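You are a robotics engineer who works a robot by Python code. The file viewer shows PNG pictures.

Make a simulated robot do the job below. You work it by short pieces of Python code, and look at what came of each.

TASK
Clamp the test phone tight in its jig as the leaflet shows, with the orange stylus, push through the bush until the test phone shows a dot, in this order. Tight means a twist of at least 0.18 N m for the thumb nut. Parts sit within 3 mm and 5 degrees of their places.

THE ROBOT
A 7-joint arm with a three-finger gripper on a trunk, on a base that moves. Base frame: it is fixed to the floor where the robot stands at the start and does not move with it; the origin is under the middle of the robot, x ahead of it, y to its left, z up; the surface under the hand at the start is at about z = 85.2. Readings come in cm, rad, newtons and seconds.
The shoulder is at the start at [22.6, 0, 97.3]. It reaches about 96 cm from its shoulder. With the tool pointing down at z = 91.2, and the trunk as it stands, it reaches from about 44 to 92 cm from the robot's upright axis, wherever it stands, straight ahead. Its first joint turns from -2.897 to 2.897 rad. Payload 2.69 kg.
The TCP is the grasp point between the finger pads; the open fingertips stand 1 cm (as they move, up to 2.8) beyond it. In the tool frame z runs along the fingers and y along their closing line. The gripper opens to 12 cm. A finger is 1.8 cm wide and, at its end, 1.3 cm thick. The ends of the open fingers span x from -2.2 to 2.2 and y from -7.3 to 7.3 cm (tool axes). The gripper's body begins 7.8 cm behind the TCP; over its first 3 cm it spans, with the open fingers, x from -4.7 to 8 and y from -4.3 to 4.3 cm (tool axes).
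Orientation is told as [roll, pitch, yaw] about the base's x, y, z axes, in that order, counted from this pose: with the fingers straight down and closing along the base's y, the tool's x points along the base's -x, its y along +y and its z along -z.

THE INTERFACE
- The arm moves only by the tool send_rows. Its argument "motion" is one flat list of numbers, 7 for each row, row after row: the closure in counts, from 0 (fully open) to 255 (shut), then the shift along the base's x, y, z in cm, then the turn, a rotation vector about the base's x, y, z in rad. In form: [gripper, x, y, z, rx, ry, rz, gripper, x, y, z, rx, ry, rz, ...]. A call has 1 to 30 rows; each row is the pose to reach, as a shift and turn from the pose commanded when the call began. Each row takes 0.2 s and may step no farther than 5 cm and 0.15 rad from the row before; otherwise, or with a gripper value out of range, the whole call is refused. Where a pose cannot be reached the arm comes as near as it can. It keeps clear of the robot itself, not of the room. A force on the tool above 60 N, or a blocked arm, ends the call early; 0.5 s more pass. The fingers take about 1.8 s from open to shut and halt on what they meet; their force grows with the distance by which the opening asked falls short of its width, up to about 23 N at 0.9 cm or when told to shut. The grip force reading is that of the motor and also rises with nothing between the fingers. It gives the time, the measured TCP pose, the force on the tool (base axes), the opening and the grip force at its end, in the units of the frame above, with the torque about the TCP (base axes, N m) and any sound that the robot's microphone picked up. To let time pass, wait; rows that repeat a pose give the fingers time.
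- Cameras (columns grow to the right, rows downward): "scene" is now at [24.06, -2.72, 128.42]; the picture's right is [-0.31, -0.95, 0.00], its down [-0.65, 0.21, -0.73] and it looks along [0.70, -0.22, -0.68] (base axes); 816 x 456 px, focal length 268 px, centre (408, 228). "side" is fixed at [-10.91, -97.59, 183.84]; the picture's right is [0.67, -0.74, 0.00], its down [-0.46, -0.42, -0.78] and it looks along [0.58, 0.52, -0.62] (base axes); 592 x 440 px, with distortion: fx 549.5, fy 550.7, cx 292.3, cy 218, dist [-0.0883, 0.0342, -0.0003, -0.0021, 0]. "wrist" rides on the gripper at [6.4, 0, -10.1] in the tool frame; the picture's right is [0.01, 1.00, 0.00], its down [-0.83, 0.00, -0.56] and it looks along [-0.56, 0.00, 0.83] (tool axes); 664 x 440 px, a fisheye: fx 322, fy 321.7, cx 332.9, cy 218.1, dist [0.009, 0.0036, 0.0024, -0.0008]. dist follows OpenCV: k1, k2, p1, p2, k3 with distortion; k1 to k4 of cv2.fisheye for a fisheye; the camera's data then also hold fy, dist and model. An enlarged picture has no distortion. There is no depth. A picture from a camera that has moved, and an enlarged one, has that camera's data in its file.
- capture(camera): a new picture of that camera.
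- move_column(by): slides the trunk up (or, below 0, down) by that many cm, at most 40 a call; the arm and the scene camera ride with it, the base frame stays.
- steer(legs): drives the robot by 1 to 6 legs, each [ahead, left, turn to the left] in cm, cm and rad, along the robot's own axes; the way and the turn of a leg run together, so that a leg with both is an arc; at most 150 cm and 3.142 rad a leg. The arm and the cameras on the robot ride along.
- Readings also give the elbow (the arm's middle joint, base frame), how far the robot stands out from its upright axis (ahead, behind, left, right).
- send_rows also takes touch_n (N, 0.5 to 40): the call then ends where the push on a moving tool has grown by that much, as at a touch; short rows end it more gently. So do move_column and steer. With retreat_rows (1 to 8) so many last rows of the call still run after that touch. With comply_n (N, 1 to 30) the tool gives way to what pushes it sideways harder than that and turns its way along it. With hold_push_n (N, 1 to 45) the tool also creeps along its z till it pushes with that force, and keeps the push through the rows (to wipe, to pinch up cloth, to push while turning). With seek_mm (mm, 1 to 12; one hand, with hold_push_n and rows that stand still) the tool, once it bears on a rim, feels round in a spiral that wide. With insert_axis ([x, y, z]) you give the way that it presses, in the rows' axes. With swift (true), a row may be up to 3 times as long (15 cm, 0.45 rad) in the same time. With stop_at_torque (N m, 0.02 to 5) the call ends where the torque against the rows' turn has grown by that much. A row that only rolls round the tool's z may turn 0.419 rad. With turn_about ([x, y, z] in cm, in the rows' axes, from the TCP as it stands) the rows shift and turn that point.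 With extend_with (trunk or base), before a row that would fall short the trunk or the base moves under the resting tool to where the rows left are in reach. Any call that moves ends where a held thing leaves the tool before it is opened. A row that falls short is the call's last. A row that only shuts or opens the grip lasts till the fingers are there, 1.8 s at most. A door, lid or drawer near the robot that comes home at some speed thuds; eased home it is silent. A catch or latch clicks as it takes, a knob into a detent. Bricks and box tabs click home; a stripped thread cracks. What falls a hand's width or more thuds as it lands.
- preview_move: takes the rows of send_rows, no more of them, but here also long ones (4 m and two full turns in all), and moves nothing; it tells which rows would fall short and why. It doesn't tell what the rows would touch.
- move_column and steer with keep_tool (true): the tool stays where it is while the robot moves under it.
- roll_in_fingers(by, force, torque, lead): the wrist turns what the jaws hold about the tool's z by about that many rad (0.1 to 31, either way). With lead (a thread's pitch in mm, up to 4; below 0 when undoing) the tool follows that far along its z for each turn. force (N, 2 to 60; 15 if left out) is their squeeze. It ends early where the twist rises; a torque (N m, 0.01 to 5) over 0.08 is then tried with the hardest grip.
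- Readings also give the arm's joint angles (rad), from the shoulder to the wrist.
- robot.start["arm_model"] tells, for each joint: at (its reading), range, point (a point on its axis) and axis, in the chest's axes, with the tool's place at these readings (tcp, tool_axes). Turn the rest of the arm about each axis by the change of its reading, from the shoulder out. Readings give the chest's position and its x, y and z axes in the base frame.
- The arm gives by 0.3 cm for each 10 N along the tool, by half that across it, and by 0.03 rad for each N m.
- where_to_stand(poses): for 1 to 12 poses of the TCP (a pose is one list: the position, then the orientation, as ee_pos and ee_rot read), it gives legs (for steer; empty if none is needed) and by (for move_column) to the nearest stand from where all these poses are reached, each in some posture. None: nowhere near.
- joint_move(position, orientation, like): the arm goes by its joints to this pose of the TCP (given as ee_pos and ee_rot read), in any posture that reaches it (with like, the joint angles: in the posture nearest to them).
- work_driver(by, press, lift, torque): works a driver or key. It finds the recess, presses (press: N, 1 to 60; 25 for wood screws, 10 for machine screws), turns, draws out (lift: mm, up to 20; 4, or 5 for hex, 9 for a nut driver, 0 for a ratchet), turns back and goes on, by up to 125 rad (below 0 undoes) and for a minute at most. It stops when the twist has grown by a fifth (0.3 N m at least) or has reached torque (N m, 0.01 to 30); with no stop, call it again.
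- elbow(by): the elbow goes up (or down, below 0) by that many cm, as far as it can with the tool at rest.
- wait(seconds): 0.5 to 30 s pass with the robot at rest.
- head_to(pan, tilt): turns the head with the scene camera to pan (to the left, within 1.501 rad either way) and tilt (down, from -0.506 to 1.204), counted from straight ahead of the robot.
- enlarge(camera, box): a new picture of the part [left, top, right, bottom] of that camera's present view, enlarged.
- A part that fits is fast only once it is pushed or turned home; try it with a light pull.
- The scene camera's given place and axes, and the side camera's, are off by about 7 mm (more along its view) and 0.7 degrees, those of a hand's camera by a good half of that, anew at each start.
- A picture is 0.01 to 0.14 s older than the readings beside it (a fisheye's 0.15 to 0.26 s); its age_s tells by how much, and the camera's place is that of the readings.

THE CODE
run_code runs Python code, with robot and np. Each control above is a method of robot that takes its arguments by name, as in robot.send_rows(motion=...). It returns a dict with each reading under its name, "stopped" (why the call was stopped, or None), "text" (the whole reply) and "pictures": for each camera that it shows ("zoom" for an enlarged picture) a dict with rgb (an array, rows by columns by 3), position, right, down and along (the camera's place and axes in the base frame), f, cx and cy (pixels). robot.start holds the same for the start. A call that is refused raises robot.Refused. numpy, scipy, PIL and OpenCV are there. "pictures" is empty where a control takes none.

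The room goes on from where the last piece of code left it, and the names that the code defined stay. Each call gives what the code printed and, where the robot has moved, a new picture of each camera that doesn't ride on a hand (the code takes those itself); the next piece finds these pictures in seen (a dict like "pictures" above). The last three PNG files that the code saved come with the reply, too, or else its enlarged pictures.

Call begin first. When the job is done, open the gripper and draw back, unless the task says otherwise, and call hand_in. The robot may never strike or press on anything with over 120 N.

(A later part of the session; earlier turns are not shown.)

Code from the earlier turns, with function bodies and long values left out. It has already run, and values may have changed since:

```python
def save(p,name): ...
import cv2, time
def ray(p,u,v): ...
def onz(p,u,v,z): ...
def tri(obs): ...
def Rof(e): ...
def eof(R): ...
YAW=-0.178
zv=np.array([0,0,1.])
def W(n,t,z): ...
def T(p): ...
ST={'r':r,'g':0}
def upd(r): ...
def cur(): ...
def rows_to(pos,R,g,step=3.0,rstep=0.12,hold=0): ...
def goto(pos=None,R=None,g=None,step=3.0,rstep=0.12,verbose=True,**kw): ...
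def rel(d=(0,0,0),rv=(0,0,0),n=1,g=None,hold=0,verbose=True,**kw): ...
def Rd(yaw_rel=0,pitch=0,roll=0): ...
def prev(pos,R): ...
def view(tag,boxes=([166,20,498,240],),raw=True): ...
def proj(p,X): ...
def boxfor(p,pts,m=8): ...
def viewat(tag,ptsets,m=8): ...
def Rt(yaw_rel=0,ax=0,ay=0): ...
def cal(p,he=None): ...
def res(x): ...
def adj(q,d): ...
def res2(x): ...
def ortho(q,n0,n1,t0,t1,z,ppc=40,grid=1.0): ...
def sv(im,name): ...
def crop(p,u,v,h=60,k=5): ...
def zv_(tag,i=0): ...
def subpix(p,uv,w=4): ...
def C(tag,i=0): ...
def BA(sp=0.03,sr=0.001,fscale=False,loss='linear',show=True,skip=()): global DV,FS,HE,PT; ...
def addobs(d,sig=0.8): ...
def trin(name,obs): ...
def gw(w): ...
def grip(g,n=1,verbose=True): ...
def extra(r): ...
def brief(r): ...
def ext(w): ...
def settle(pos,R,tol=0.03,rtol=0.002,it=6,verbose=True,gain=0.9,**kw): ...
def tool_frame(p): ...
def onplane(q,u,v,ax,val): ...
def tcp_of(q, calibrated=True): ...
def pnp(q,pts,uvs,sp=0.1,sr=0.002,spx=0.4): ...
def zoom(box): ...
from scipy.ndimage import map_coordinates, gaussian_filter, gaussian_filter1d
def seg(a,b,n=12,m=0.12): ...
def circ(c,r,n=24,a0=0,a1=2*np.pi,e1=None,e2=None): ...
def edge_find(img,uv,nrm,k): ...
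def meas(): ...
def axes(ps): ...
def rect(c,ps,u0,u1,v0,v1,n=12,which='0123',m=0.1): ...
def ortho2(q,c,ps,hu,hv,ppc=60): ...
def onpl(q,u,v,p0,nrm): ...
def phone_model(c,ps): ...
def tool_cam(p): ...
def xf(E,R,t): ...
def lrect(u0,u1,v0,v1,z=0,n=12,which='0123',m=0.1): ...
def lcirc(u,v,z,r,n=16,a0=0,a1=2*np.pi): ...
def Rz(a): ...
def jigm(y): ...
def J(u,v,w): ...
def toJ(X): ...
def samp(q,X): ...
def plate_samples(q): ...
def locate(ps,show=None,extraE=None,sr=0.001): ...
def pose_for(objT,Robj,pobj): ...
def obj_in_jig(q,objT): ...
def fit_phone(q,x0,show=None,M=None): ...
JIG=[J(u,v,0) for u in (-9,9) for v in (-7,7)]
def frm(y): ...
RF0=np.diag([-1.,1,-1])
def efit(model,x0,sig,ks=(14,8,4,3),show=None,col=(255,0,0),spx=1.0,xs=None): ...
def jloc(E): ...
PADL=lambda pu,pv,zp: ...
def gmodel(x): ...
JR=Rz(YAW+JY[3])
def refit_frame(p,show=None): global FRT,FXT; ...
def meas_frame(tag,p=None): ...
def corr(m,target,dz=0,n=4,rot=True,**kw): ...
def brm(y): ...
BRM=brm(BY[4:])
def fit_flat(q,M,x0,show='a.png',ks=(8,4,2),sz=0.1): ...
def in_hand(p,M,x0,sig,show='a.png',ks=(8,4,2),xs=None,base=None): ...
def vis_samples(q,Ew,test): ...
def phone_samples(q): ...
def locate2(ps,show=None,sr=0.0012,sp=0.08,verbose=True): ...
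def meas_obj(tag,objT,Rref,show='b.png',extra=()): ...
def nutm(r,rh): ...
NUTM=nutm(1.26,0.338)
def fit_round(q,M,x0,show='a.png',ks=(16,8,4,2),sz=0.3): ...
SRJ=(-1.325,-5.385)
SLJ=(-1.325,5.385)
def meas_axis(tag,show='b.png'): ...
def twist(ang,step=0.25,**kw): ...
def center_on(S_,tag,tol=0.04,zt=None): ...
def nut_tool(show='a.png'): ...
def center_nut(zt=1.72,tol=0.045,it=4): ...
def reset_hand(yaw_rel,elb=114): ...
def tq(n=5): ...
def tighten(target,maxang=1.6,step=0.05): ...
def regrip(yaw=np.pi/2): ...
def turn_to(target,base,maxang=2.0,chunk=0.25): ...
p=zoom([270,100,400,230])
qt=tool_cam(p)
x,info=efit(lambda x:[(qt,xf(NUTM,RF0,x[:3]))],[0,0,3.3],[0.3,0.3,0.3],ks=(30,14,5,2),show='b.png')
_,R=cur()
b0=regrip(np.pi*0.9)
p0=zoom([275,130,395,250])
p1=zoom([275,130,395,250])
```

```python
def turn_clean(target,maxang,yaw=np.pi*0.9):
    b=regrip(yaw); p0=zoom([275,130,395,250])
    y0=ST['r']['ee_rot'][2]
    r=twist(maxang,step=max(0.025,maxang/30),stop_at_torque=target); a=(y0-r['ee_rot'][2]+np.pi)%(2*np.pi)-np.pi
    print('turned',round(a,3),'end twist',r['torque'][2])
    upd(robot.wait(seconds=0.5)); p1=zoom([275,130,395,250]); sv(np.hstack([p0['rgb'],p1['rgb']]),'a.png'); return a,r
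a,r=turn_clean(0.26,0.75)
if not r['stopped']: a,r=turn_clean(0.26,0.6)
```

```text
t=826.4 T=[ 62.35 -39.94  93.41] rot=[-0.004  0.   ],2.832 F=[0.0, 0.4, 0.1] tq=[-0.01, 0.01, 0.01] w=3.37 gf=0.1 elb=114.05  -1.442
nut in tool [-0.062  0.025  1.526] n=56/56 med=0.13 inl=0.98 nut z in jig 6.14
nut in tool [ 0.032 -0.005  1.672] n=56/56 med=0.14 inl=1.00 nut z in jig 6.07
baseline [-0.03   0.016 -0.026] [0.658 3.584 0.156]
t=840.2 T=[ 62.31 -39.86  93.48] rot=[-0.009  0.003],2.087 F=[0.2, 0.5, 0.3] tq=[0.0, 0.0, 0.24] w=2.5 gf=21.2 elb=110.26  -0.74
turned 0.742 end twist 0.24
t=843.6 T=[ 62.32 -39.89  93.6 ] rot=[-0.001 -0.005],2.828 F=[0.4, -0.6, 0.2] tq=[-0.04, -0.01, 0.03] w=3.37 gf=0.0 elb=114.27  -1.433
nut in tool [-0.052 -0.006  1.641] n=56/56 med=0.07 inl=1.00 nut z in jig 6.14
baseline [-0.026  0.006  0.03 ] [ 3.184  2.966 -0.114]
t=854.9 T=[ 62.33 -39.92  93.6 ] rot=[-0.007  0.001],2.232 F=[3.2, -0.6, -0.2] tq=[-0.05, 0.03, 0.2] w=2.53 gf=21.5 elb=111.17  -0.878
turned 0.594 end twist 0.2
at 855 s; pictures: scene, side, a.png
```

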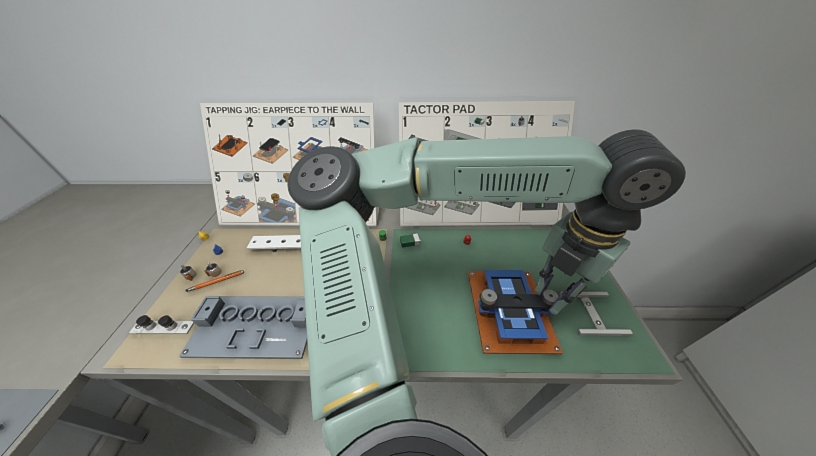

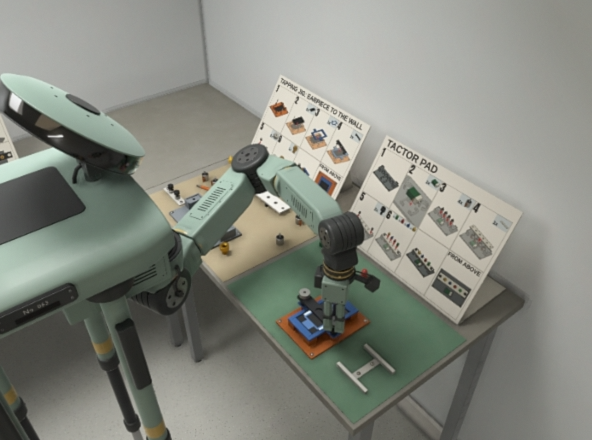

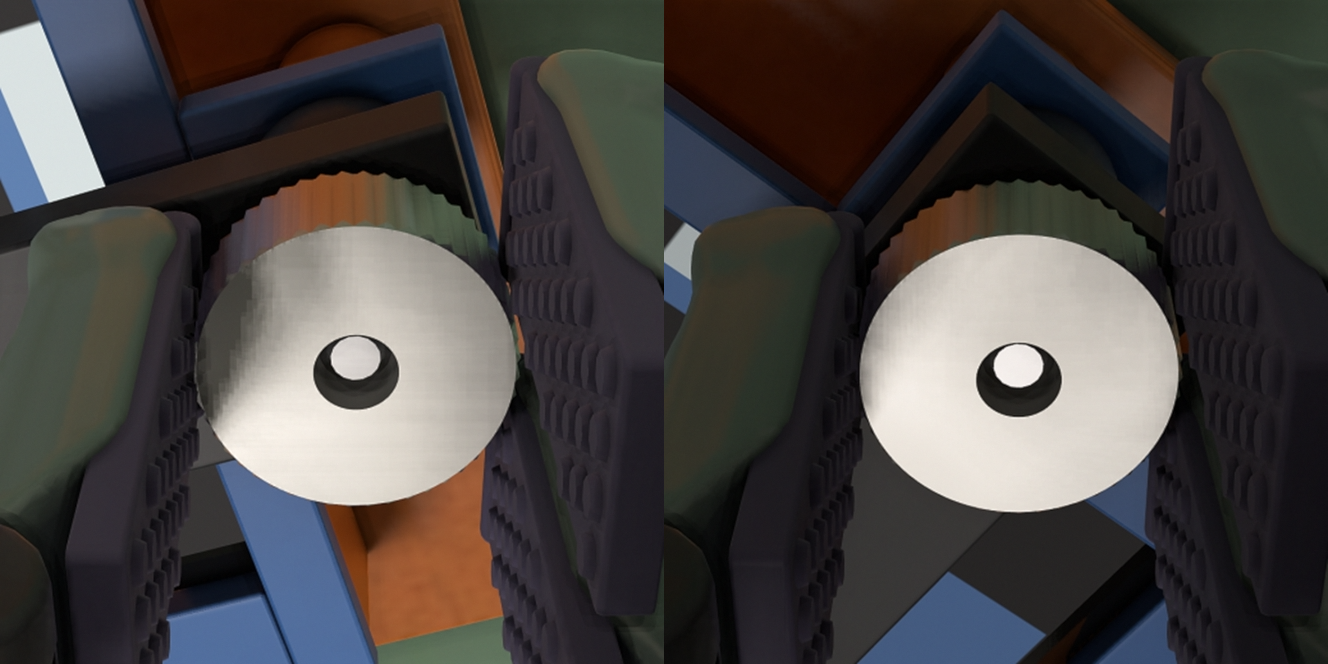

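```python
def knurl_phase():
    p=zoom([275,130,395,250]); qt=tool_cam(p)
    x,info=efit(lambda x:[(qt,xf(NUTM,RF0,x[:3]))],[0,0,1.65],[0.3,0.3,0.3],ks=(25,12,5,2))
    th=np.linspace(-0.7,0.7,281); rr=np.linspace(1.15,1.45,61)
    X=np.stack([x[0]+np.outer(rr,np.cos(th)),x[1]+np.outer(rr,np.sin(th)),np.full((61,281),x[2]+1.0)],-1)
    uv=proj(qt,X.reshape(-1,3)); im=p['rgb'].astype(float)
    s=np.stack([map_coordinates(im[...,c],[uv[:,1],uv[:,0]],order=1) for c in range(3)],-1).reshape(61,281,3)
    g=s.mean(2); g=g-gaussian_filter1d(g,14,axis=1)
    best=max(((abs((g*np.exp(-1j*n*th)).sum(1)).sum(),n) for n in range(36,72)))
    return s,g,th,best[1],x
S_=[];ph=[]
for k in range(7):
    if k: r=rel((0,0,0),(0,0,-0.04),n=2,verbose=False); e=r['torque'][2]
    else: e=None
    upd(robot.wait(seconds=0.5)); s,g,th,n,x=knurl_phase(); S_.append(s)
    if k==0: N=n; ref=(g*np.exp(-1j*N*th)).sum(1)
    c=((g*np.exp(-1j*N*th)).sum(1)*ref.conj()).sum()
    print(k,'yaw',round(ST['r']['ee_rot'][2]-YAW,3),'end twist',e,'teeth',n,'phase/N',round(np.angle(c)/N,3),x)
sv(cv2.resize(np.clip(np.vstack(S_)*2,0,255).astype(np.uint8),None,fx=3,fy=1.5),'a.png')
```

```text
0 yaw 2.226 end twist None teeth 47 phase/N -0.0 [-0.108  0.039  1.622]
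1 yaw 2.188 end twist 0.12 teeth 47 phase/N 0.034 [-0.086  0.047  1.638]
2 yaw 2.151 end twist 0.17 teeth 47 phase/N 0.059 [-0.05   0.05   1.627]
3 yaw 2.108 end twist 0.17 teeth 47 phase/N -0.038 [-0.03   0.056  1.629]
4 yaw 2.073 end twist 0.07 teeth 47 phase/N -0.009 [-0.034  0.057  1.624]
5 yaw 2.029 end twist 0.1 teeth 47 phase/N 0.03 [-0.047  0.059  1.66 ]
6 yaw 1.991 end twist 0.17 teeth 47 phase/N 0.061 [-0.085  0.054  1.667]
at 863 s; pictures: scene, side, a.png
```

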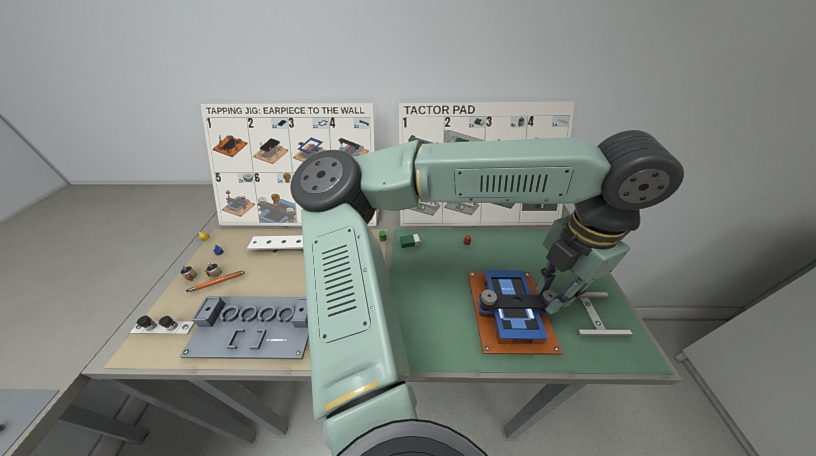

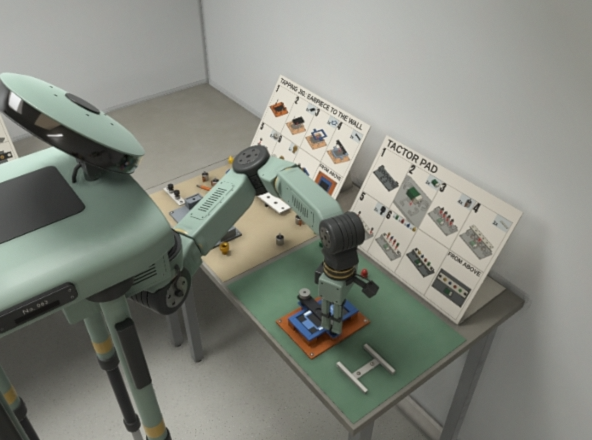

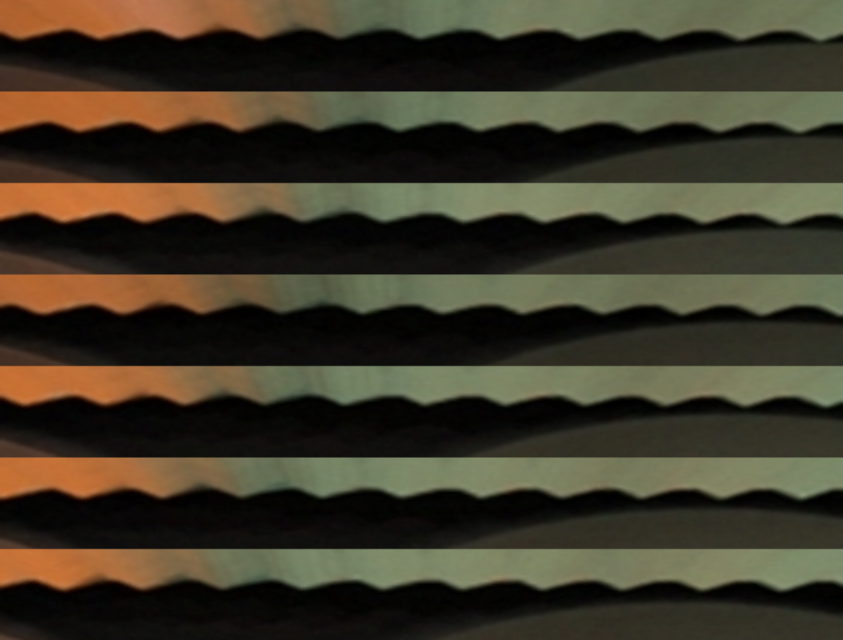

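```python
def slip_samples(n=8,ang=0.1):
    v=[];ph=[]
    for k in range(n):
        g=ST['g']; mot=[]
        for i in range(1,5): mot+=[g,0,0,0,0,0,-ang*i/4]
        r=upd(robot.send_rows(motion=[float(x) for x in mot],stop_at_torque=0.4)); v.append(r['torque'][2])
        if extra(r): print(extra(r))
    print('twist samples',v,'mean',np.round(np.mean(v),3),'gf',r['grip_force'],'F',r['contact_force']); return v
grip(gw(2.3),verbose=False); grip(gw(3.4),verbose=False)
reset_hand(np.pi*0.9); center_nut(zt=1.68,tol=0.055)
t0,f0=tq(10); print('free',t0)
grip(gw(2.3),verbose=False); grip(255,n=2)
v=slip_samples(10)
```

```text
t=866.8 T=[ 62.35 -39.94  93.5 ] rot=[-0.003  0.003],2.827 F=[0.7, 0.0, -0.1] tq=[0.03, -0.01, -0.02] w=3.37 gf=0.1 elb=115.14  -1.426
nut in tool [-0.038 -0.029  1.654] n=56/56 med=0.10 inl=1.00 nut z in jig 6.04
free [ 0.006 -0.006 -0.001]
t=874.0 T=[ 62.39 -39.87  93.6 ] rot=[-0.004  0.005],2.823 F=[0.28, 0.56, 0.16] tq=[-0.01, 0.01, 0.0] w=2.48 gf=22.1 elb=115.14 
twist samples [0.29, 0.26, 0.18, 0.19, 0.17, 0.17, 0.23, 0.26, 0.19, 0.16] mean 0.21 gf 21.8 F [1.4, 1.6, 0.6]
at 885 s; pictures: scene, side, a.png
```

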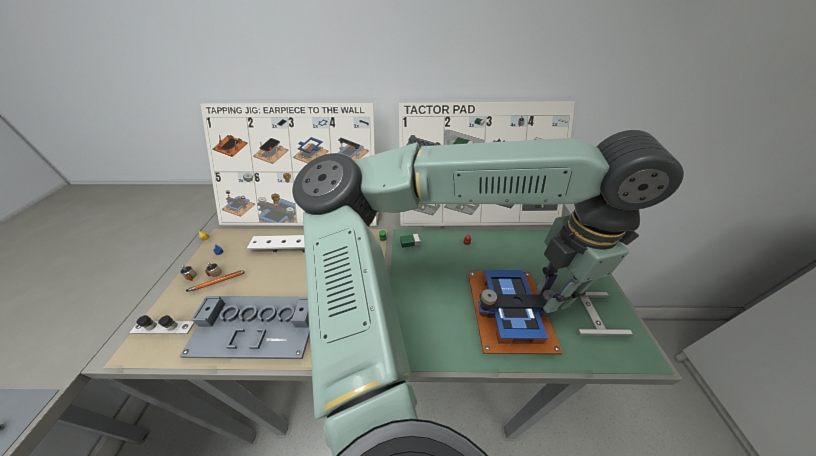

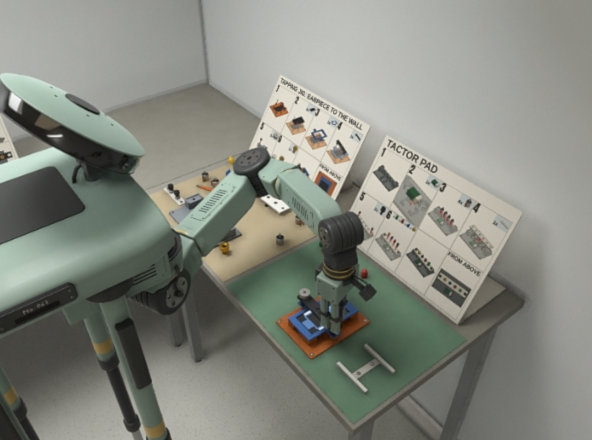

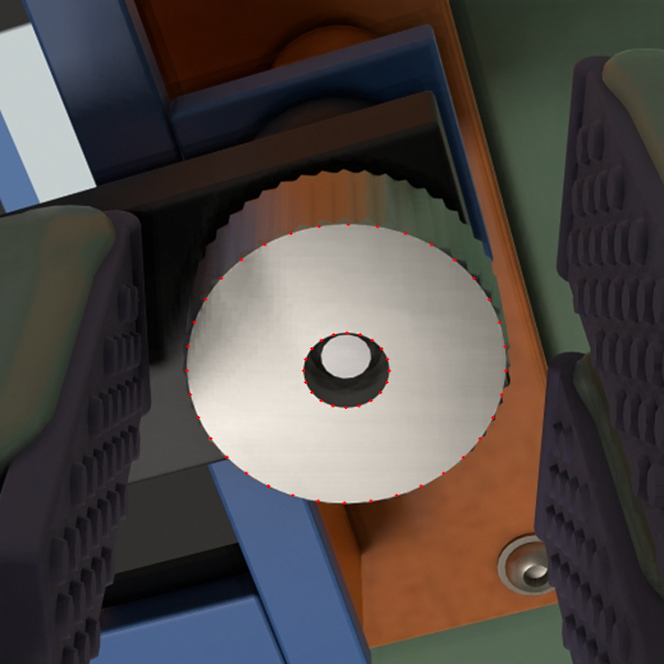

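```python
def track(n=14,ang=0.05):
    upd(robot.wait(seconds=0.5)); s,g,th,_,x=knurl_phase(); N=48; c0=(g*np.exp(-1j*N*th)).sum(1); y0=ST['r']['ee_rot'][2]; tot=0
    for k in range(n):
        gg=ST['g']; mot=[]
        for i in range(1,3): mot+=[gg,0,0,0,0,0,-ang*i/2]
        r=upd(robot.send_rows(motion=[float(v) for v in mot],stop_at_torque=0.4)); e=r['torque'][2]; ex_=extra(r)
        upd(robot.wait(seconds=0.5)); s,g,th,_,x=knurl_phase(); c1=(g*np.exp(-1j*N*th)).sum(1)
        y1=ST['r']['ee_rot'][2]; dy=(y0-y1+np.pi)%(2*np.pi)-np.pi
        slip=np.angle((c1*c0.conj()).sum())/N; tot+=dy-slip
        print(f'hand {dy:.3f} slip {slip:.3f} nut {dy-slip:.3f} (sum {tot:.3f}) twist {e} w {r["width"]} {ex_}'); c0=c1; y0=y1
track()
```

```text
hand 0.051 slip 0.038 nut 0.013 (sum 0.013) twist 0.17 w 2.52 
hand 0.051 slip 0.042 nut 0.009 (sum 0.021) twist 0.16 w 2.52 
hand 0.046 slip 0.043 nut 0.003 (sum 0.025) twist 0.21 w 2.52 
hand 0.051 slip 0.044 nut 0.007 (sum 0.032) twist 0.17 w 2.52 
hand 0.054 slip 0.045 nut 0.009 (sum 0.041) twist 0.18 w 2.49 
hand 0.049 slip 0.035 nut 0.014 (sum 0.055) twist 0.26 w 2.49 
hand 0.047 slip 0.037 nut 0.010 (sum 0.065) twist 0.22 w 2.49 
hand 0.050 slip 0.038 nut 0.012 (sum 0.077) twist 0.23 w 2.53 
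hand 0.048 slip 0.032 nut 0.016 (sum 0.093) twist 0.25 w 2.53 
hand 0.054 slip 0.045 nut 0.009 (sum 0.102) twist 0.11 w 2.53 
hand 0.050 slip 0.045 nut 0.005 (sum 0.107) twist 0.18 w 2.53 
hand 0.051 slip 0.040 nut 0.011 (sum 0.119) twist 0.17 w 2.53 
hand 0.048 slip 0.039 nut 0.009 (sum 0.128) twist 0.2 w 2.53 
hand 0.047 slip 0.038 nut 0.009 (sum 0.137) twist 0.16 w 2.53
at 901 s; pictures: scene, side, 1114_zoom.png, 1117_zoom.png, 1120_zoom.png
```

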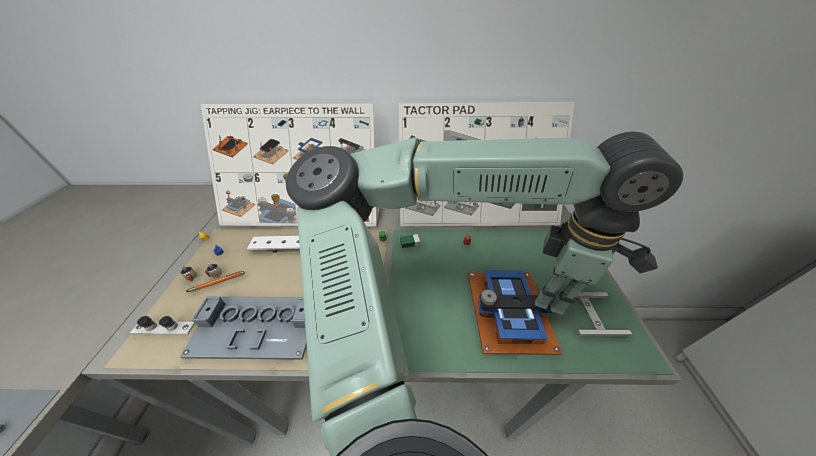

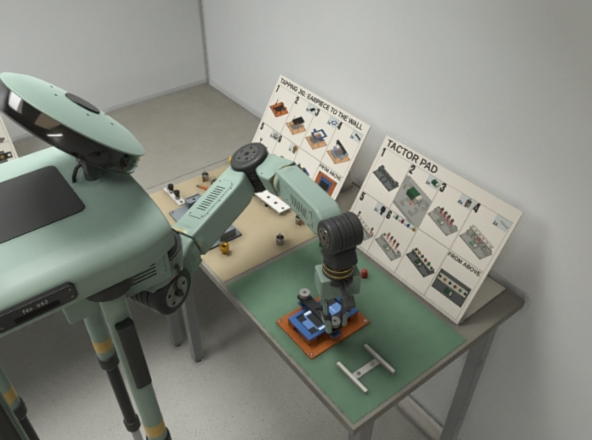

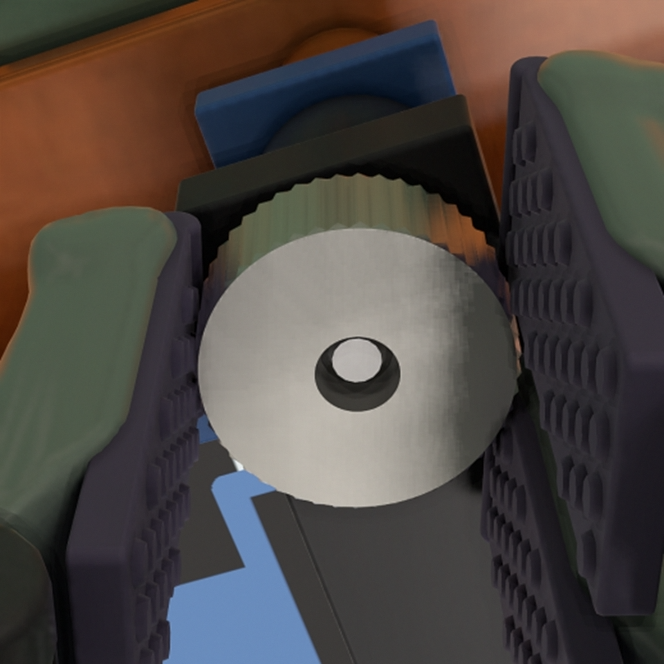

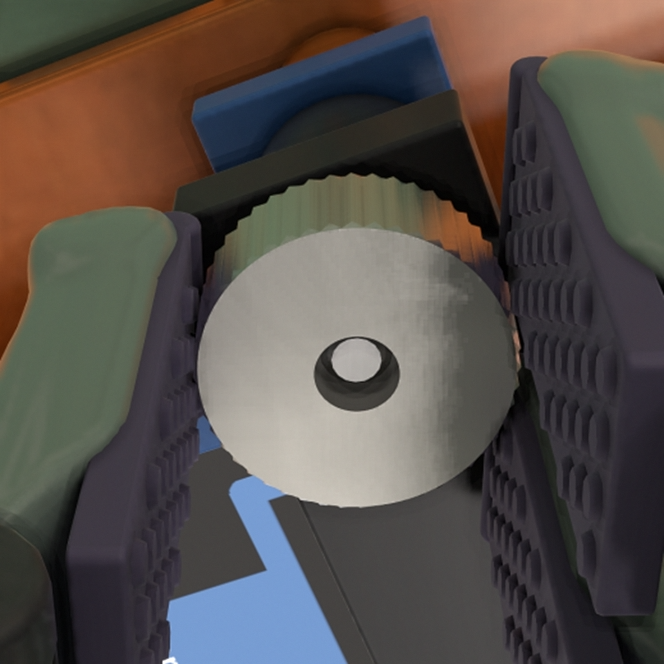

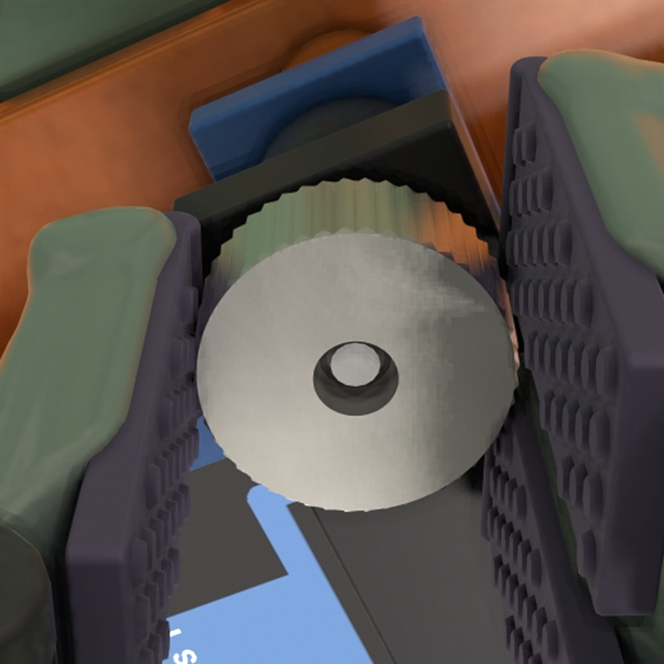

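```python
grip(gw(2.3),verbose=False); grip(gw(3.8),verbose=False)
r=rel(4*zv,n=6,touch_n=5)
goto(J(*SLJ,6.1+1.7+4),Rd(np.pi*0.9),step=2)
goto(J(*SLJ,6.1+1.7+1.6),Rd(np.pi*0.9),step=1,touch_n=4)
upd(robot.wait(seconds=0.6)); p=zoom([270,100,400,230]); qt=tool_cam(p)
x,info=efit(lambda x:[(qt,xf(NUTM,RF0,x[:3]))],[0,0,3.3],[0.3,0.3,0.3],ks=(30,14,5,2),show='b.png'); print(x,info)
_,R=cur(); r=rel(R@(x-[0,0,1.68]),n=8,touch_n=4)
reset_hand(np.pi*0.9); center_nut(zt=1.68,tol=0.055)
grip(gw(2.3),verbose=False); grip(255,n=2)
track(16)
```

```text
t=904.7 T=[ 62.14 -39.95  97.61] rot=[-0.005  0.   ],1.124 F=[0.9, -1.0, -0.1] tq=[-0.01, -0.02, -0.01] w=3.79 gf=0.1 elb=113.59 
t=908.2 T=[ 62.62 -29.17  97.7 ] rot=[0.005 0.003],2.835 F=[0.7, -2.0, 0.2] tq=[0.01, -0.02, 0.01] w=3.79 gf=0.1 elb=115.23 
t=909.6 T=[ 62.59 -29.27  95.16] rot=[-0.004 -0.002],2.821 F=[0.6, 0.1, -0.1] tq=[-0.04, 0.01, 0.0] w=3.79 gf=0.1 elb=114.98 
[-0.069 -0.109  3.321] n=56/56 med=0.08 inl=1.00
t=912.1 T=[ 62.38 -29.1   93.59] rot=[-0.004 -0.002],2.821 F=[-0.7, -0.5, -0.2] tq=[0.01, -0.03, 0.04] w=3.79 gf=0.0 elb=114.03 
nut in tool [0.041 0.033 1.701] n=56/56 med=0.10 inl=1.00 nut z in jig 6.1
t=914.5 T=[ 62.37 -29.1   93.61] rot=[-0.004 -0.002],2.821 F=[-0.38, 0.08, 0.01] tq=[0.0, 0.0, 0.03] w=2.54 gf=21.3 elb=114.06 
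hand 0.044 slip 0.043 nut 0.001 (sum 0.001) twist 0.2 w 2.54 
hand 0.050 slip 0.044 nut 0.006 (sum 0.007) twist 0.06 w 2.5 
hand 0.047 slip 0.039 nut 0.008 (sum 0.016) twist 0.17 w 2.5 
hand 0.053 slip 0.033 nut 0.020 (sum 0.036) twist 0.25 w 2.5 
hand 0.048 slip 0.010 nut 0.038 (sum 0.073) twist 0.23 w 2.5 
hand 0.051 slip 0.011 nut 0.040 (sum 0.114) twist 0.24 w 2.5 
hand 0.044 slip 0.007 nut 0.037 (sum 0.150) twist 0.24 w 2.5 
hand 0.051 slip 0.007 nut 0.044 (sum 0.194) twist 0.27 w 2.5 
hand 0.056 slip 0.013 nut 0.043 (sum 0.237) twist 0.23 w 2.5 
hand 0.048 slip 0.012 nut 0.036 (sum 0.273) twist 0.23 w 2.5 
hand 0.045 slip 0.008 nut 0.037 (sum 0.310) twist 0.27 w 2.5 
hand 0.056 slip 0.012 nut 0.044 (sum 0.354) twist 0.14 w 2.5 
hand 0.046 slip 0.017 nut 0.029 (sum 0.382) twist 0.24 w 2.51 
hand 0.050 slip 0.010 nut 0.040 (sum 0.423) twist 0.25 w 2.51 
hand 0.052 slip 0.018 nut 0.034 (sum 0.457) twist 0.3 w 2.51 
hand 0.054 slip 0.044 nut 0.010 (sum 0.467) twist 0.16 w 2.51
at 933 s; pictures: scene, side, b.png, a.png
```

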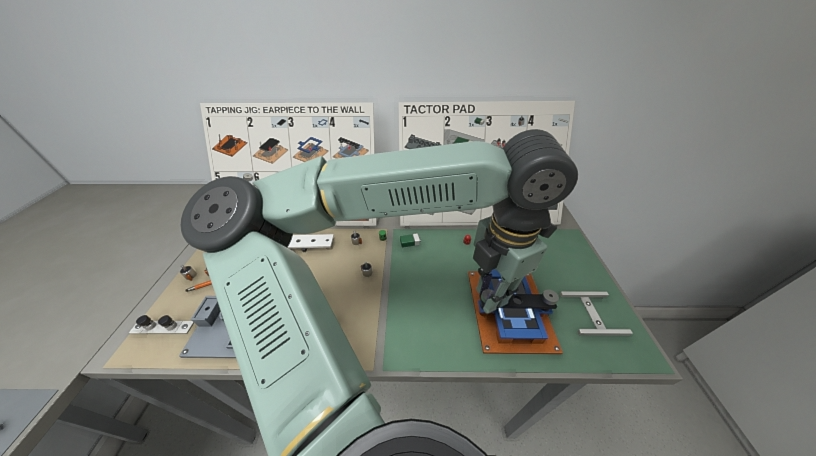

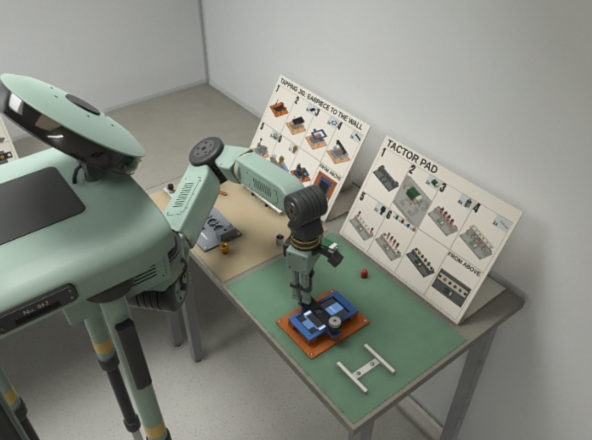

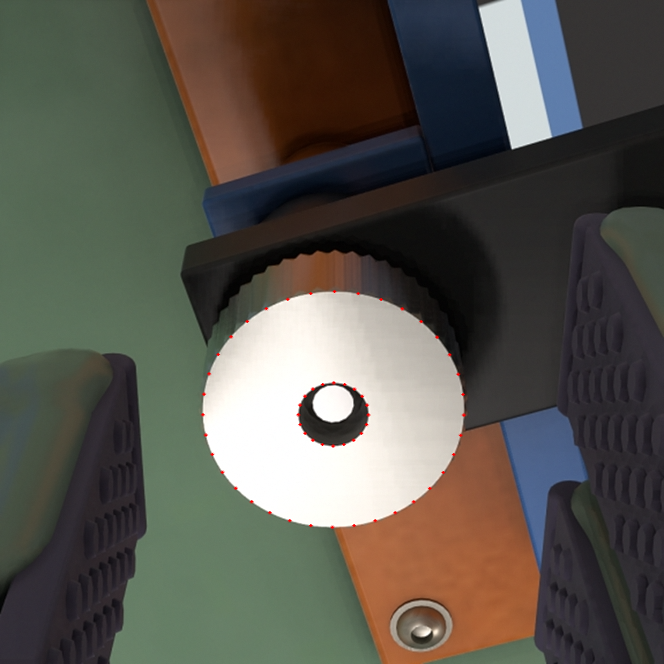

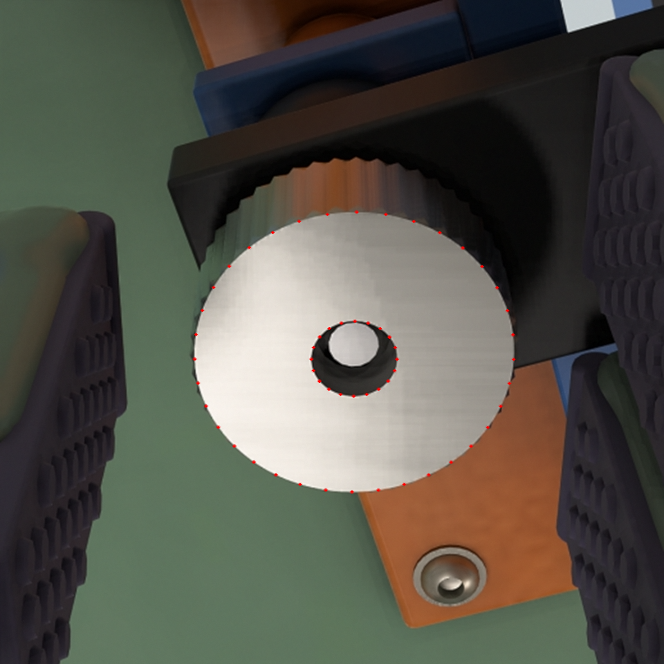

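```python
grip(gw(2.3),verbose=False); grip(gw(3.8),verbose=False)
r=rel(6*zv,n=6,touch_n=5)
o=viewat('nd',[JIG],m=6); save(o[1],'c.png')
goto(W(63,-12,102),Rd(np.pi/2),g=gw(7))
goto(W(60,-1,97),Rd(np.pi/2))
BU=[W(58.7+a_,0.3+b_,z_) for a_ in (-2.5,2.5) for b_ in (-2.5,2.5) for z_ in (85.3,89)]
o1=viewat('u0',[BU]); save(o1[1],'a.png')
goto(W(63,0.3,96),Rd(np.pi))
o2=viewat('u1',[BU]); save(o2[1],'b.png'); print(ST['r']['elbow'],ST['r']['joint angles'])
```

```text
t=937.3 T=[ 62.5  -28.99  99.64] rot=[-0.001  0.002],2.025 F=[-0.5, -0.5, 0.1] tq=[-0.02, 0.0, 0.0] w=3.76 gf=0.0 elb=112.88 
t=939.8 T=[ 63.1  -12.18 101.87] rot=[0.002 0.004],1.566 F=[0.2, 0.8, 0.1] tq=[-0.03, 0.0, 0.01] w=6.96 gf=0.0 elb=113.86 
t=941.2 T=[60.08 -0.9  97.09] rot=[-0.002 -0.004],1.576 F=[-0.4, 0.3, -0.1] tq=[0.03, 0.02, -0.02] w=6.96 gf=0.1 elb=111.6 
t=945.1 T=[62.75  0.36 96.04] rot=[-0.007  0.   ],3.145 F=[0.5, 0.3, -0.3] tq=[-0.01, -0.01, 0.02] w=6.96 gf=0.1 elb=116.21 
[33.94, 12.04, 116.21] [-1.733, 1.953, 1.18, 2.244, 1.037, 1.618, -0.6]
at 946 s; pictures: scene, side, c.png, a.png, b.png
```

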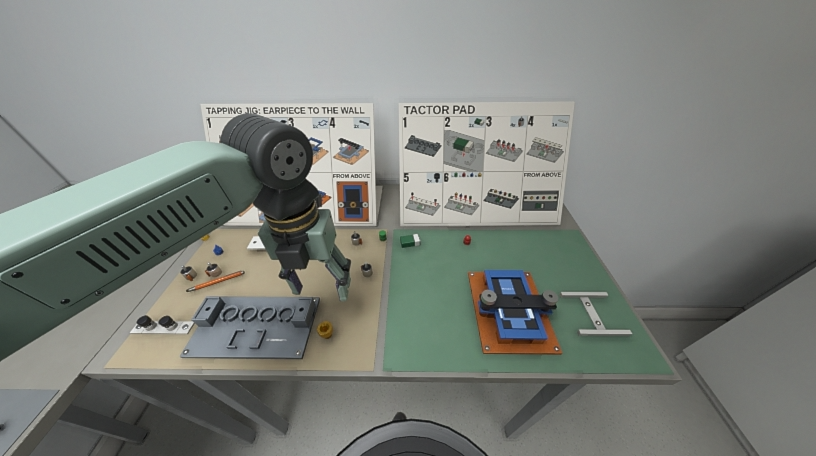

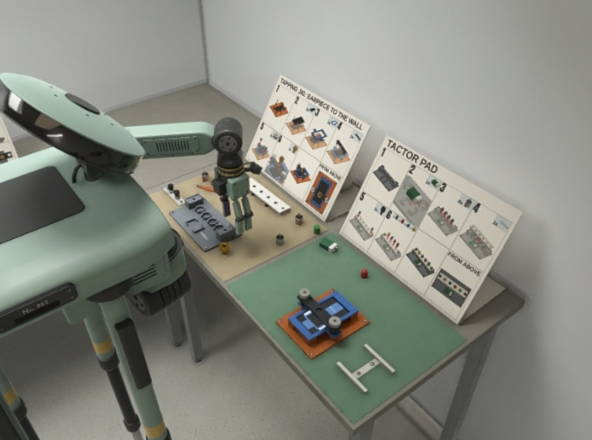

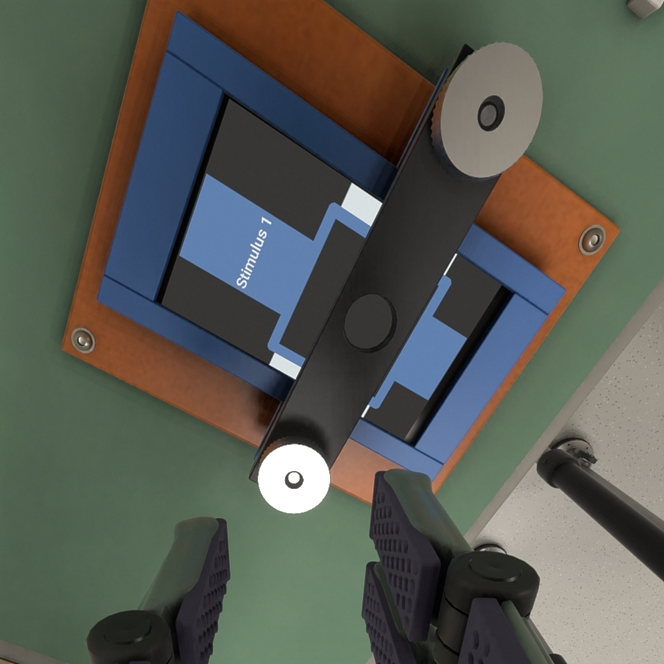

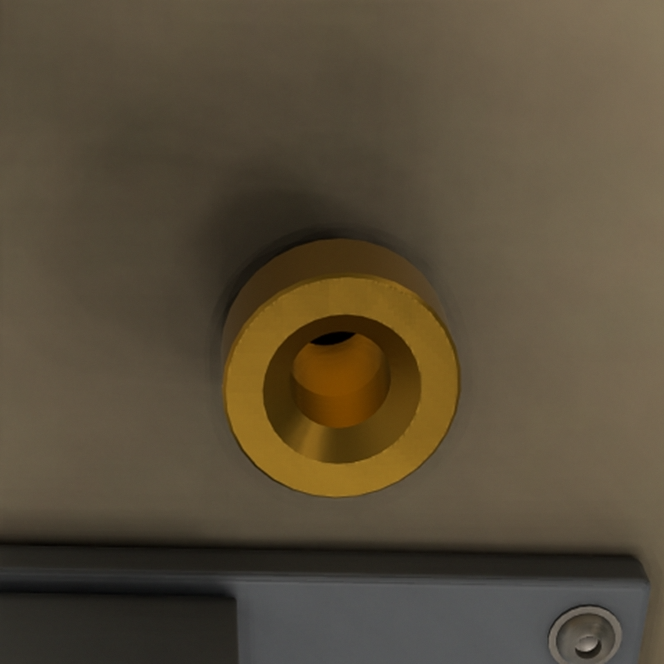

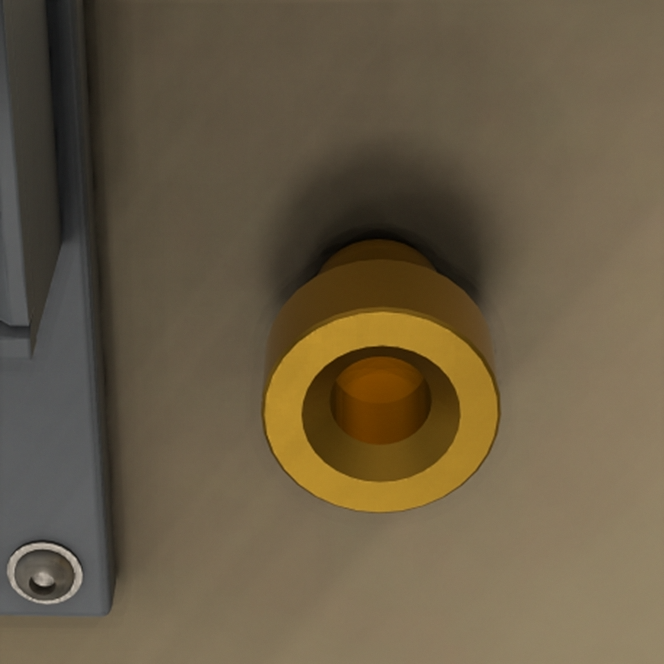

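```python
q0,q1=cal(o1[1]),cal(o2[1]); X,e=tri([(q0,342,388),(q1,381,413)]); print(T(X),e)
def bum(r,rh): return np.vstack([lcirc(0,0,0,r,36),lcirc(0,0,0,rh,28)])
y,info=efit(lambda y:[(adj(q,y[5+6*i:11+6*i]),xf(bum(y[3],y[4]),np.eye(3),W(*y[:3]))) for i,q in enumerate((q0,q1))],np.r_[T(X),1.25,0.85,np.zeros(12)],[0.2,0.2,0.3,0.1,0.1]+([0.055]*3+[0.0012]*3)*2,ks=(16,10,5,3),show='a.png'); print(y[:5],info,efit.sd[:5]); UY=y[:5].copy()
q1a=adj(q1,y[11:17]); c=W(*UY[:3])
def zr(q,uv,r,side):
    o_,d=ray(q,*uv); h=np.array([d[0],d[1],0]); s=np.linalg.norm(h); h/=s; dist=(c-o_)@h+side*r; return (o_+d*dist/s)[2]
print('head bottom z',zr(q1a,(380,260),UY[3]+0.03,-1),'shank bottom z for r .75/.8',zr(q1a,(380,239),0.75,-1),zr(q1a,(380,239),0.8,-1))
print('bore px',(431-331)/(460-302)*UY[4]*2,'plate edge',T(onz(q1a,110,560,85.9)),T(onz(q1a,30,350,88)))
```

```text
[58.667  0.064 88.252] [0.015 0.015]
[58.662  0.057 88.308  1.245  0.849] n=128/128 med=0.13 inl=0.98 [0.056 0.047 0.12  0.008 0.005]
head bottom z 87.17657561644519 shank bottom z for r .75/.8 85.57651480618651 85.6797328519241
bore px 1.0744387825350414 plate edge [55.05   3.417 85.9  ] [59.272  3.8   88.   ]
at 946 s; pictures: a.png
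```

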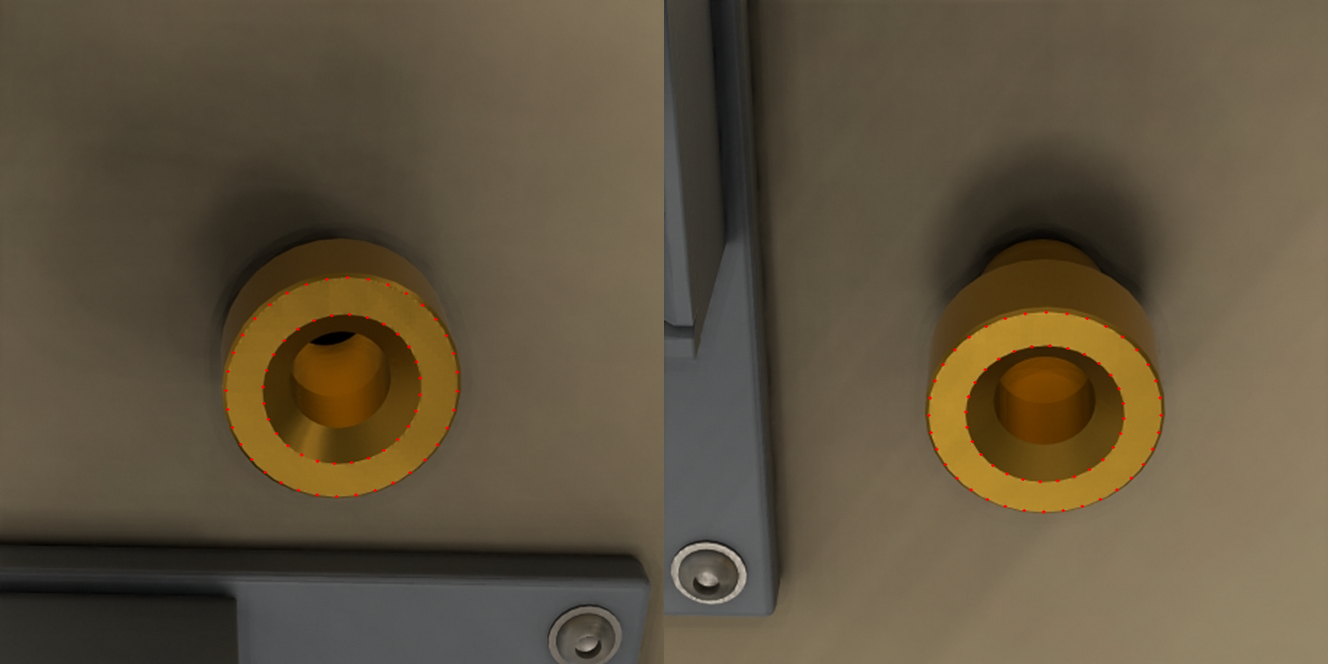

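```python
BUM=bum(UY[3],UY[4]); G=W(UY[0],UY[1],0)
print(prev(G+zv*90,Rd(np.pi/2))['text'])
goto(G+zv*95.5,Rd(np.pi/2),g=gw(4.2),step=2)
goto(G+zv*92,Rd(np.pi/2),step=0.7,touch_n=4)
def round_tool(M,z0,box=(275,130,395,250),show='a.png',ks=(30,14,5,2)):
    upd(robot.wait(seconds=0.6)); p=zoom(box); qt=tool_cam(p)
    x,info=efit(lambda x:[(qt,xf(M,RF0,x[:3]))],[0,0,z0],[0.3,0.3,0.3],ks=ks,show=show)
    tp,R=tcp_of(cal(p)); print('in tool',x,info,'world',T(tp+R@x)); return x,R
x,R=round_tool(BUM,3.7,box=(270,95,400,225),show='b.png')
r=rel(R@(x-[0,0,1.8]),n=10,touch_n=4)
for k in range(4):
    x,R=round_tool(BUM,1.8); e=x-[0,0,1.8]
    if np.abs(e[:2]).max()<0.06 and abs(e[2])<0.09: break
    rel(R@e*0.9,n=2,hold=1,verbose=False)
print(brief(ST['r']))
```

```text
every row is in reach
t=949.3 T=[58.65  0.11 95.44] rot=[0.003 0.   ],1.566 F=[-0.1, -0.2, 0.0] tq=[0.01, 0.04, 0.0] w=4.17 gf=0.1 elb=111.73 
t=951.0 T=[58.61 -0.01 91.96] rot=[-0.005 -0.001],1.575 F=[0.2, 0.0, 0.3] tq=[0.02, 0.0, 0.0] w=4.17 gf=0.0 elb=110.46 
in tool [-0.136  0.074  3.752] n=62/64 med=0.27 inl=0.82 world [58.653 -0.002 88.485]
t=953.9 T=[58.8   0.13 89.82] rot=[-0.005 -0.001],1.575 F=[0.2, 0.1, 0.2] tq=[-0.02, -0.01, -0.01] w=4.17 gf=0.2 elb=109.15 
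in tool [0.009 0.04  1.808] n=63/64 med=0.31 inl=0.87 world [58.553 -0.012 88.156]
t=954.5 T=[58.81  0.13 89.86] rot=[-0.007 -0.001],1.575 F=[-0.35, -0.13, 0.04] tq=[0.0, 0.0, 0.01] w=4.17 gf=0.0 elb=109.15
at 954 s; pictures: scene, side, b.png, a.png
```

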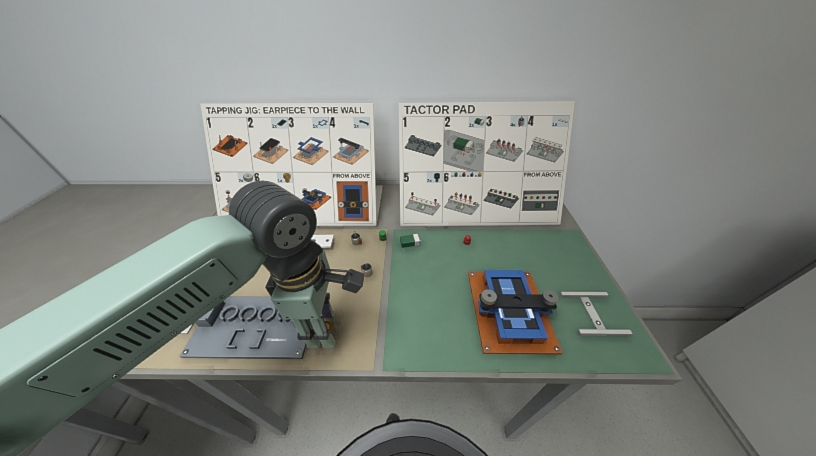

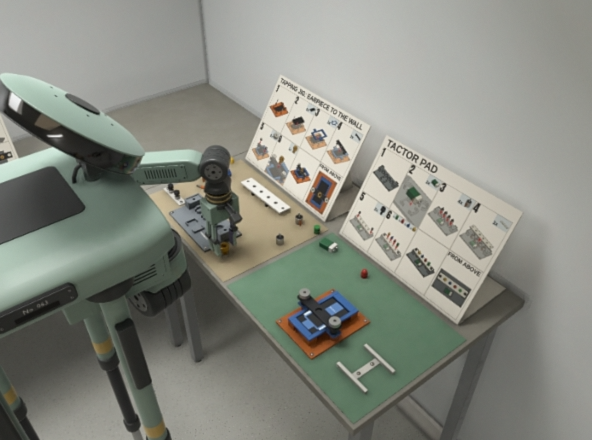

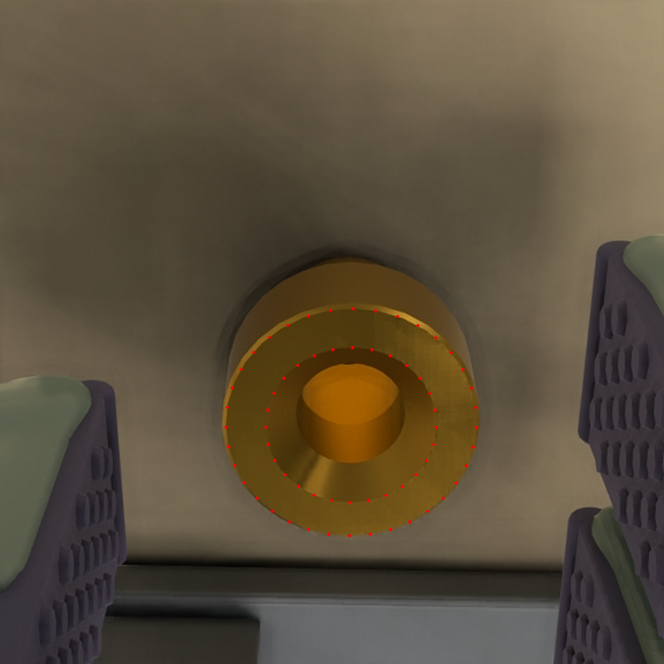

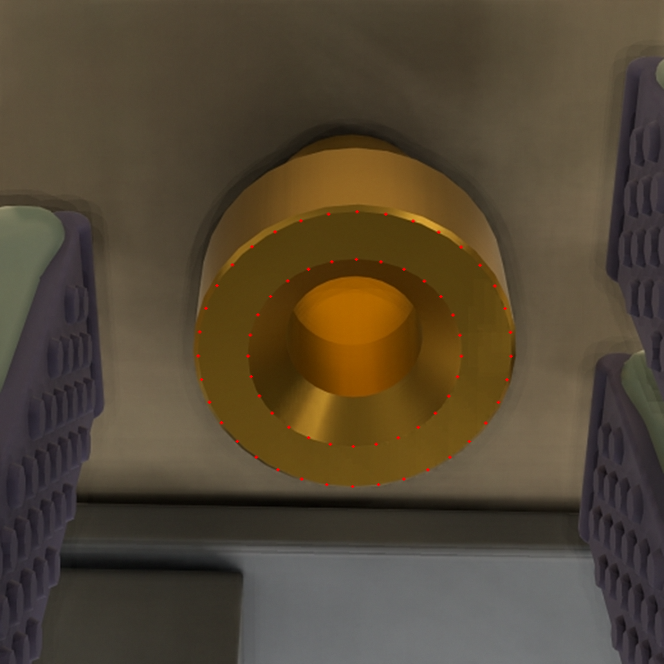

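```python
grip(gw(3.2)); grip(gw(2.8)); grip(gw(2.3)); r=grip(gw(1.4),n=3)
r=rel((0,0,1.5),n=6); r=rel(9.5*zv,n=6)
o=view('uh0',boxes=([275,130,395,250],),raw=False)
UX,UT=in_hand(o[0],BUM,[0,0,1.8,0,0,0],[0.2,0.2,0.3,0.02,0.02,0.0001],ks=(22,10,4,2)); print(brief(ST['r']))
UX,UT=in_hand(o[0],BUM,[0,0,1.8,0,0,0],[0.2,0.2,0.3,0.003,0.003,0.0001],ks=(22,10,4,2))
RU=JR@Rz(np.pi/2)
pf,Rf=pose_for(UT,RU,J(-1.38,0,4.72+3.0)); print(T(pf),eof(Rf))
goto(W(63,-18,102),Rd(np.pi/2),step=2.5)
goto(pf+zv*4,Rf,step=2)
goto(pf+zv*1.0,Rf,step=0.5,touch_n=3)
m,q=meas_obj('uh1',UT,RU)
x,info=efit(lambda x:[(q,xf(BRM,JR@Rz(np.pi/2+x[3]),J(*x[:3])))],[-1.35,0,4.72,0],[0.1,0.1,0.02,0.01],ks=(4,2),show='c.png'); print('bridge in jig',x,info)
```

```text
t=955.0 T=[58.82  0.14 89.86] rot=[-0.007 -0.001],1.575 F=[-0.13, -0.06, -0.2] tq=[0.01, 0.0, -0.01] w=3.14 gf=0.0 elb=109.15 
t=955.6 T=[58.81  0.13 89.86] rot=[-0.007 -0.001],1.575 F=[0.07, 0.0, 0.24] tq=[0.01, 0.03, 0.02] w=2.74 gf=0.0 elb=109.15 
t=956.2 T=[58.82  0.14 89.87] rot=[-0.007 -0.001],1.575 F=[-0.04, 0.28, 0.08] tq=[0.02, 0.0, 0.02] w=2.54 gf=4.1 elb=109.15 
t=957.2 T=[58.82  0.14 89.86] rot=[-0.007 -0.001],1.575 F=[-0.15, 0.11, 0.19] tq=[0.0, -0.02, 0.01] w=2.48 gf=21.5 elb=109.15 
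t=958.7 T=[58.7   0.06 91.42] rot=[-0.007 -0.002],1.575 F=[0.3, 0.7, -0.5] tq=[-0.01, 0.0, -0.02] w=2.48 gf=21.7 elb=109.54 
t=960.2 T=[ 58.72   0.22 101.16] rot=[-0.007 -0.001],1.573 F=[-0.5, 0.3, -0.1] tq=[-0.03, 0.04, 0.0] w=2.48 gf=21.5 elb=113.99 
in hand [ 0.014  0.05   1.82  -0.005 -0.004  0.   ] n=64/64 med=0.27 inl=0.83 [0.013 0.002 0.024 0.006 0.006 0.   ]
t=961.0 T=[ 58.73   0.23 101.11] rot=[-0.007 -0.001],1.575 F=[0.01, -0.11, -0.46] tq=[-0.01, -0.02, 0.02] w=2.48 gf=21.8 elb=114.07 
in hand [ 0.021  0.05   1.807 -0.001 -0.001  0.   ] n=64/64 med=0.32 inl=0.88 [0.009 0.002 0.017 0.003 0.003 0.   ]
[ 62.373 -34.538  95.398] [-0.001  0.001  1.378]
t=963.1 T=[ 62.83 -18.13 101.79] rot=[0.004 0.003],1.572 F=[-0.1, 0.4, -0.5] tq=[-0.01, -0.02, -0.01] w=2.48 gf=22.3 elb=118.44 
t=965.4 T=[ 62.4  -34.47  99.44] rot=[ 0.002 -0.002],1.553 F=[0.1, 0.4, -1.0] tq=[-0.01, -0.02, 0.0] w=2.48 gf=21.7 elb=117.27 
t=967.3 T=[ 62.48 -34.64  96.36] rot=[0.002 0.   ],1.553 F=[-0.2, -0.6, 0.0] tq=[0.0, 0.05, -0.01] w=2.48 gf=21.9 elb=115.58 
locate2 [33, 40, 40, 12, 19] med=0.07 inl=1.00 d [-0.011 -0.06  -0.026] [-0.563  0.08  -0.104]
obj in jig [-1.369 -0.127  8.879] [ 0.001  0.002 -0.002] | t=968.1 T=[ 62.47 -34.6   96.38] rot=[0.002 0.   ],1.553 F=[-0.09, 0.08, -0.51] tq=[-0.01, 0.03, -0.02] w=2.48 gf=20.9 elb=115.58 
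bridge in jig [-1.333  0.037  4.726 -0.007] n=93/108 med=0.52 inl=0.68
at 968 s; pictures: scene, side, a.png, b.png, c.png
```

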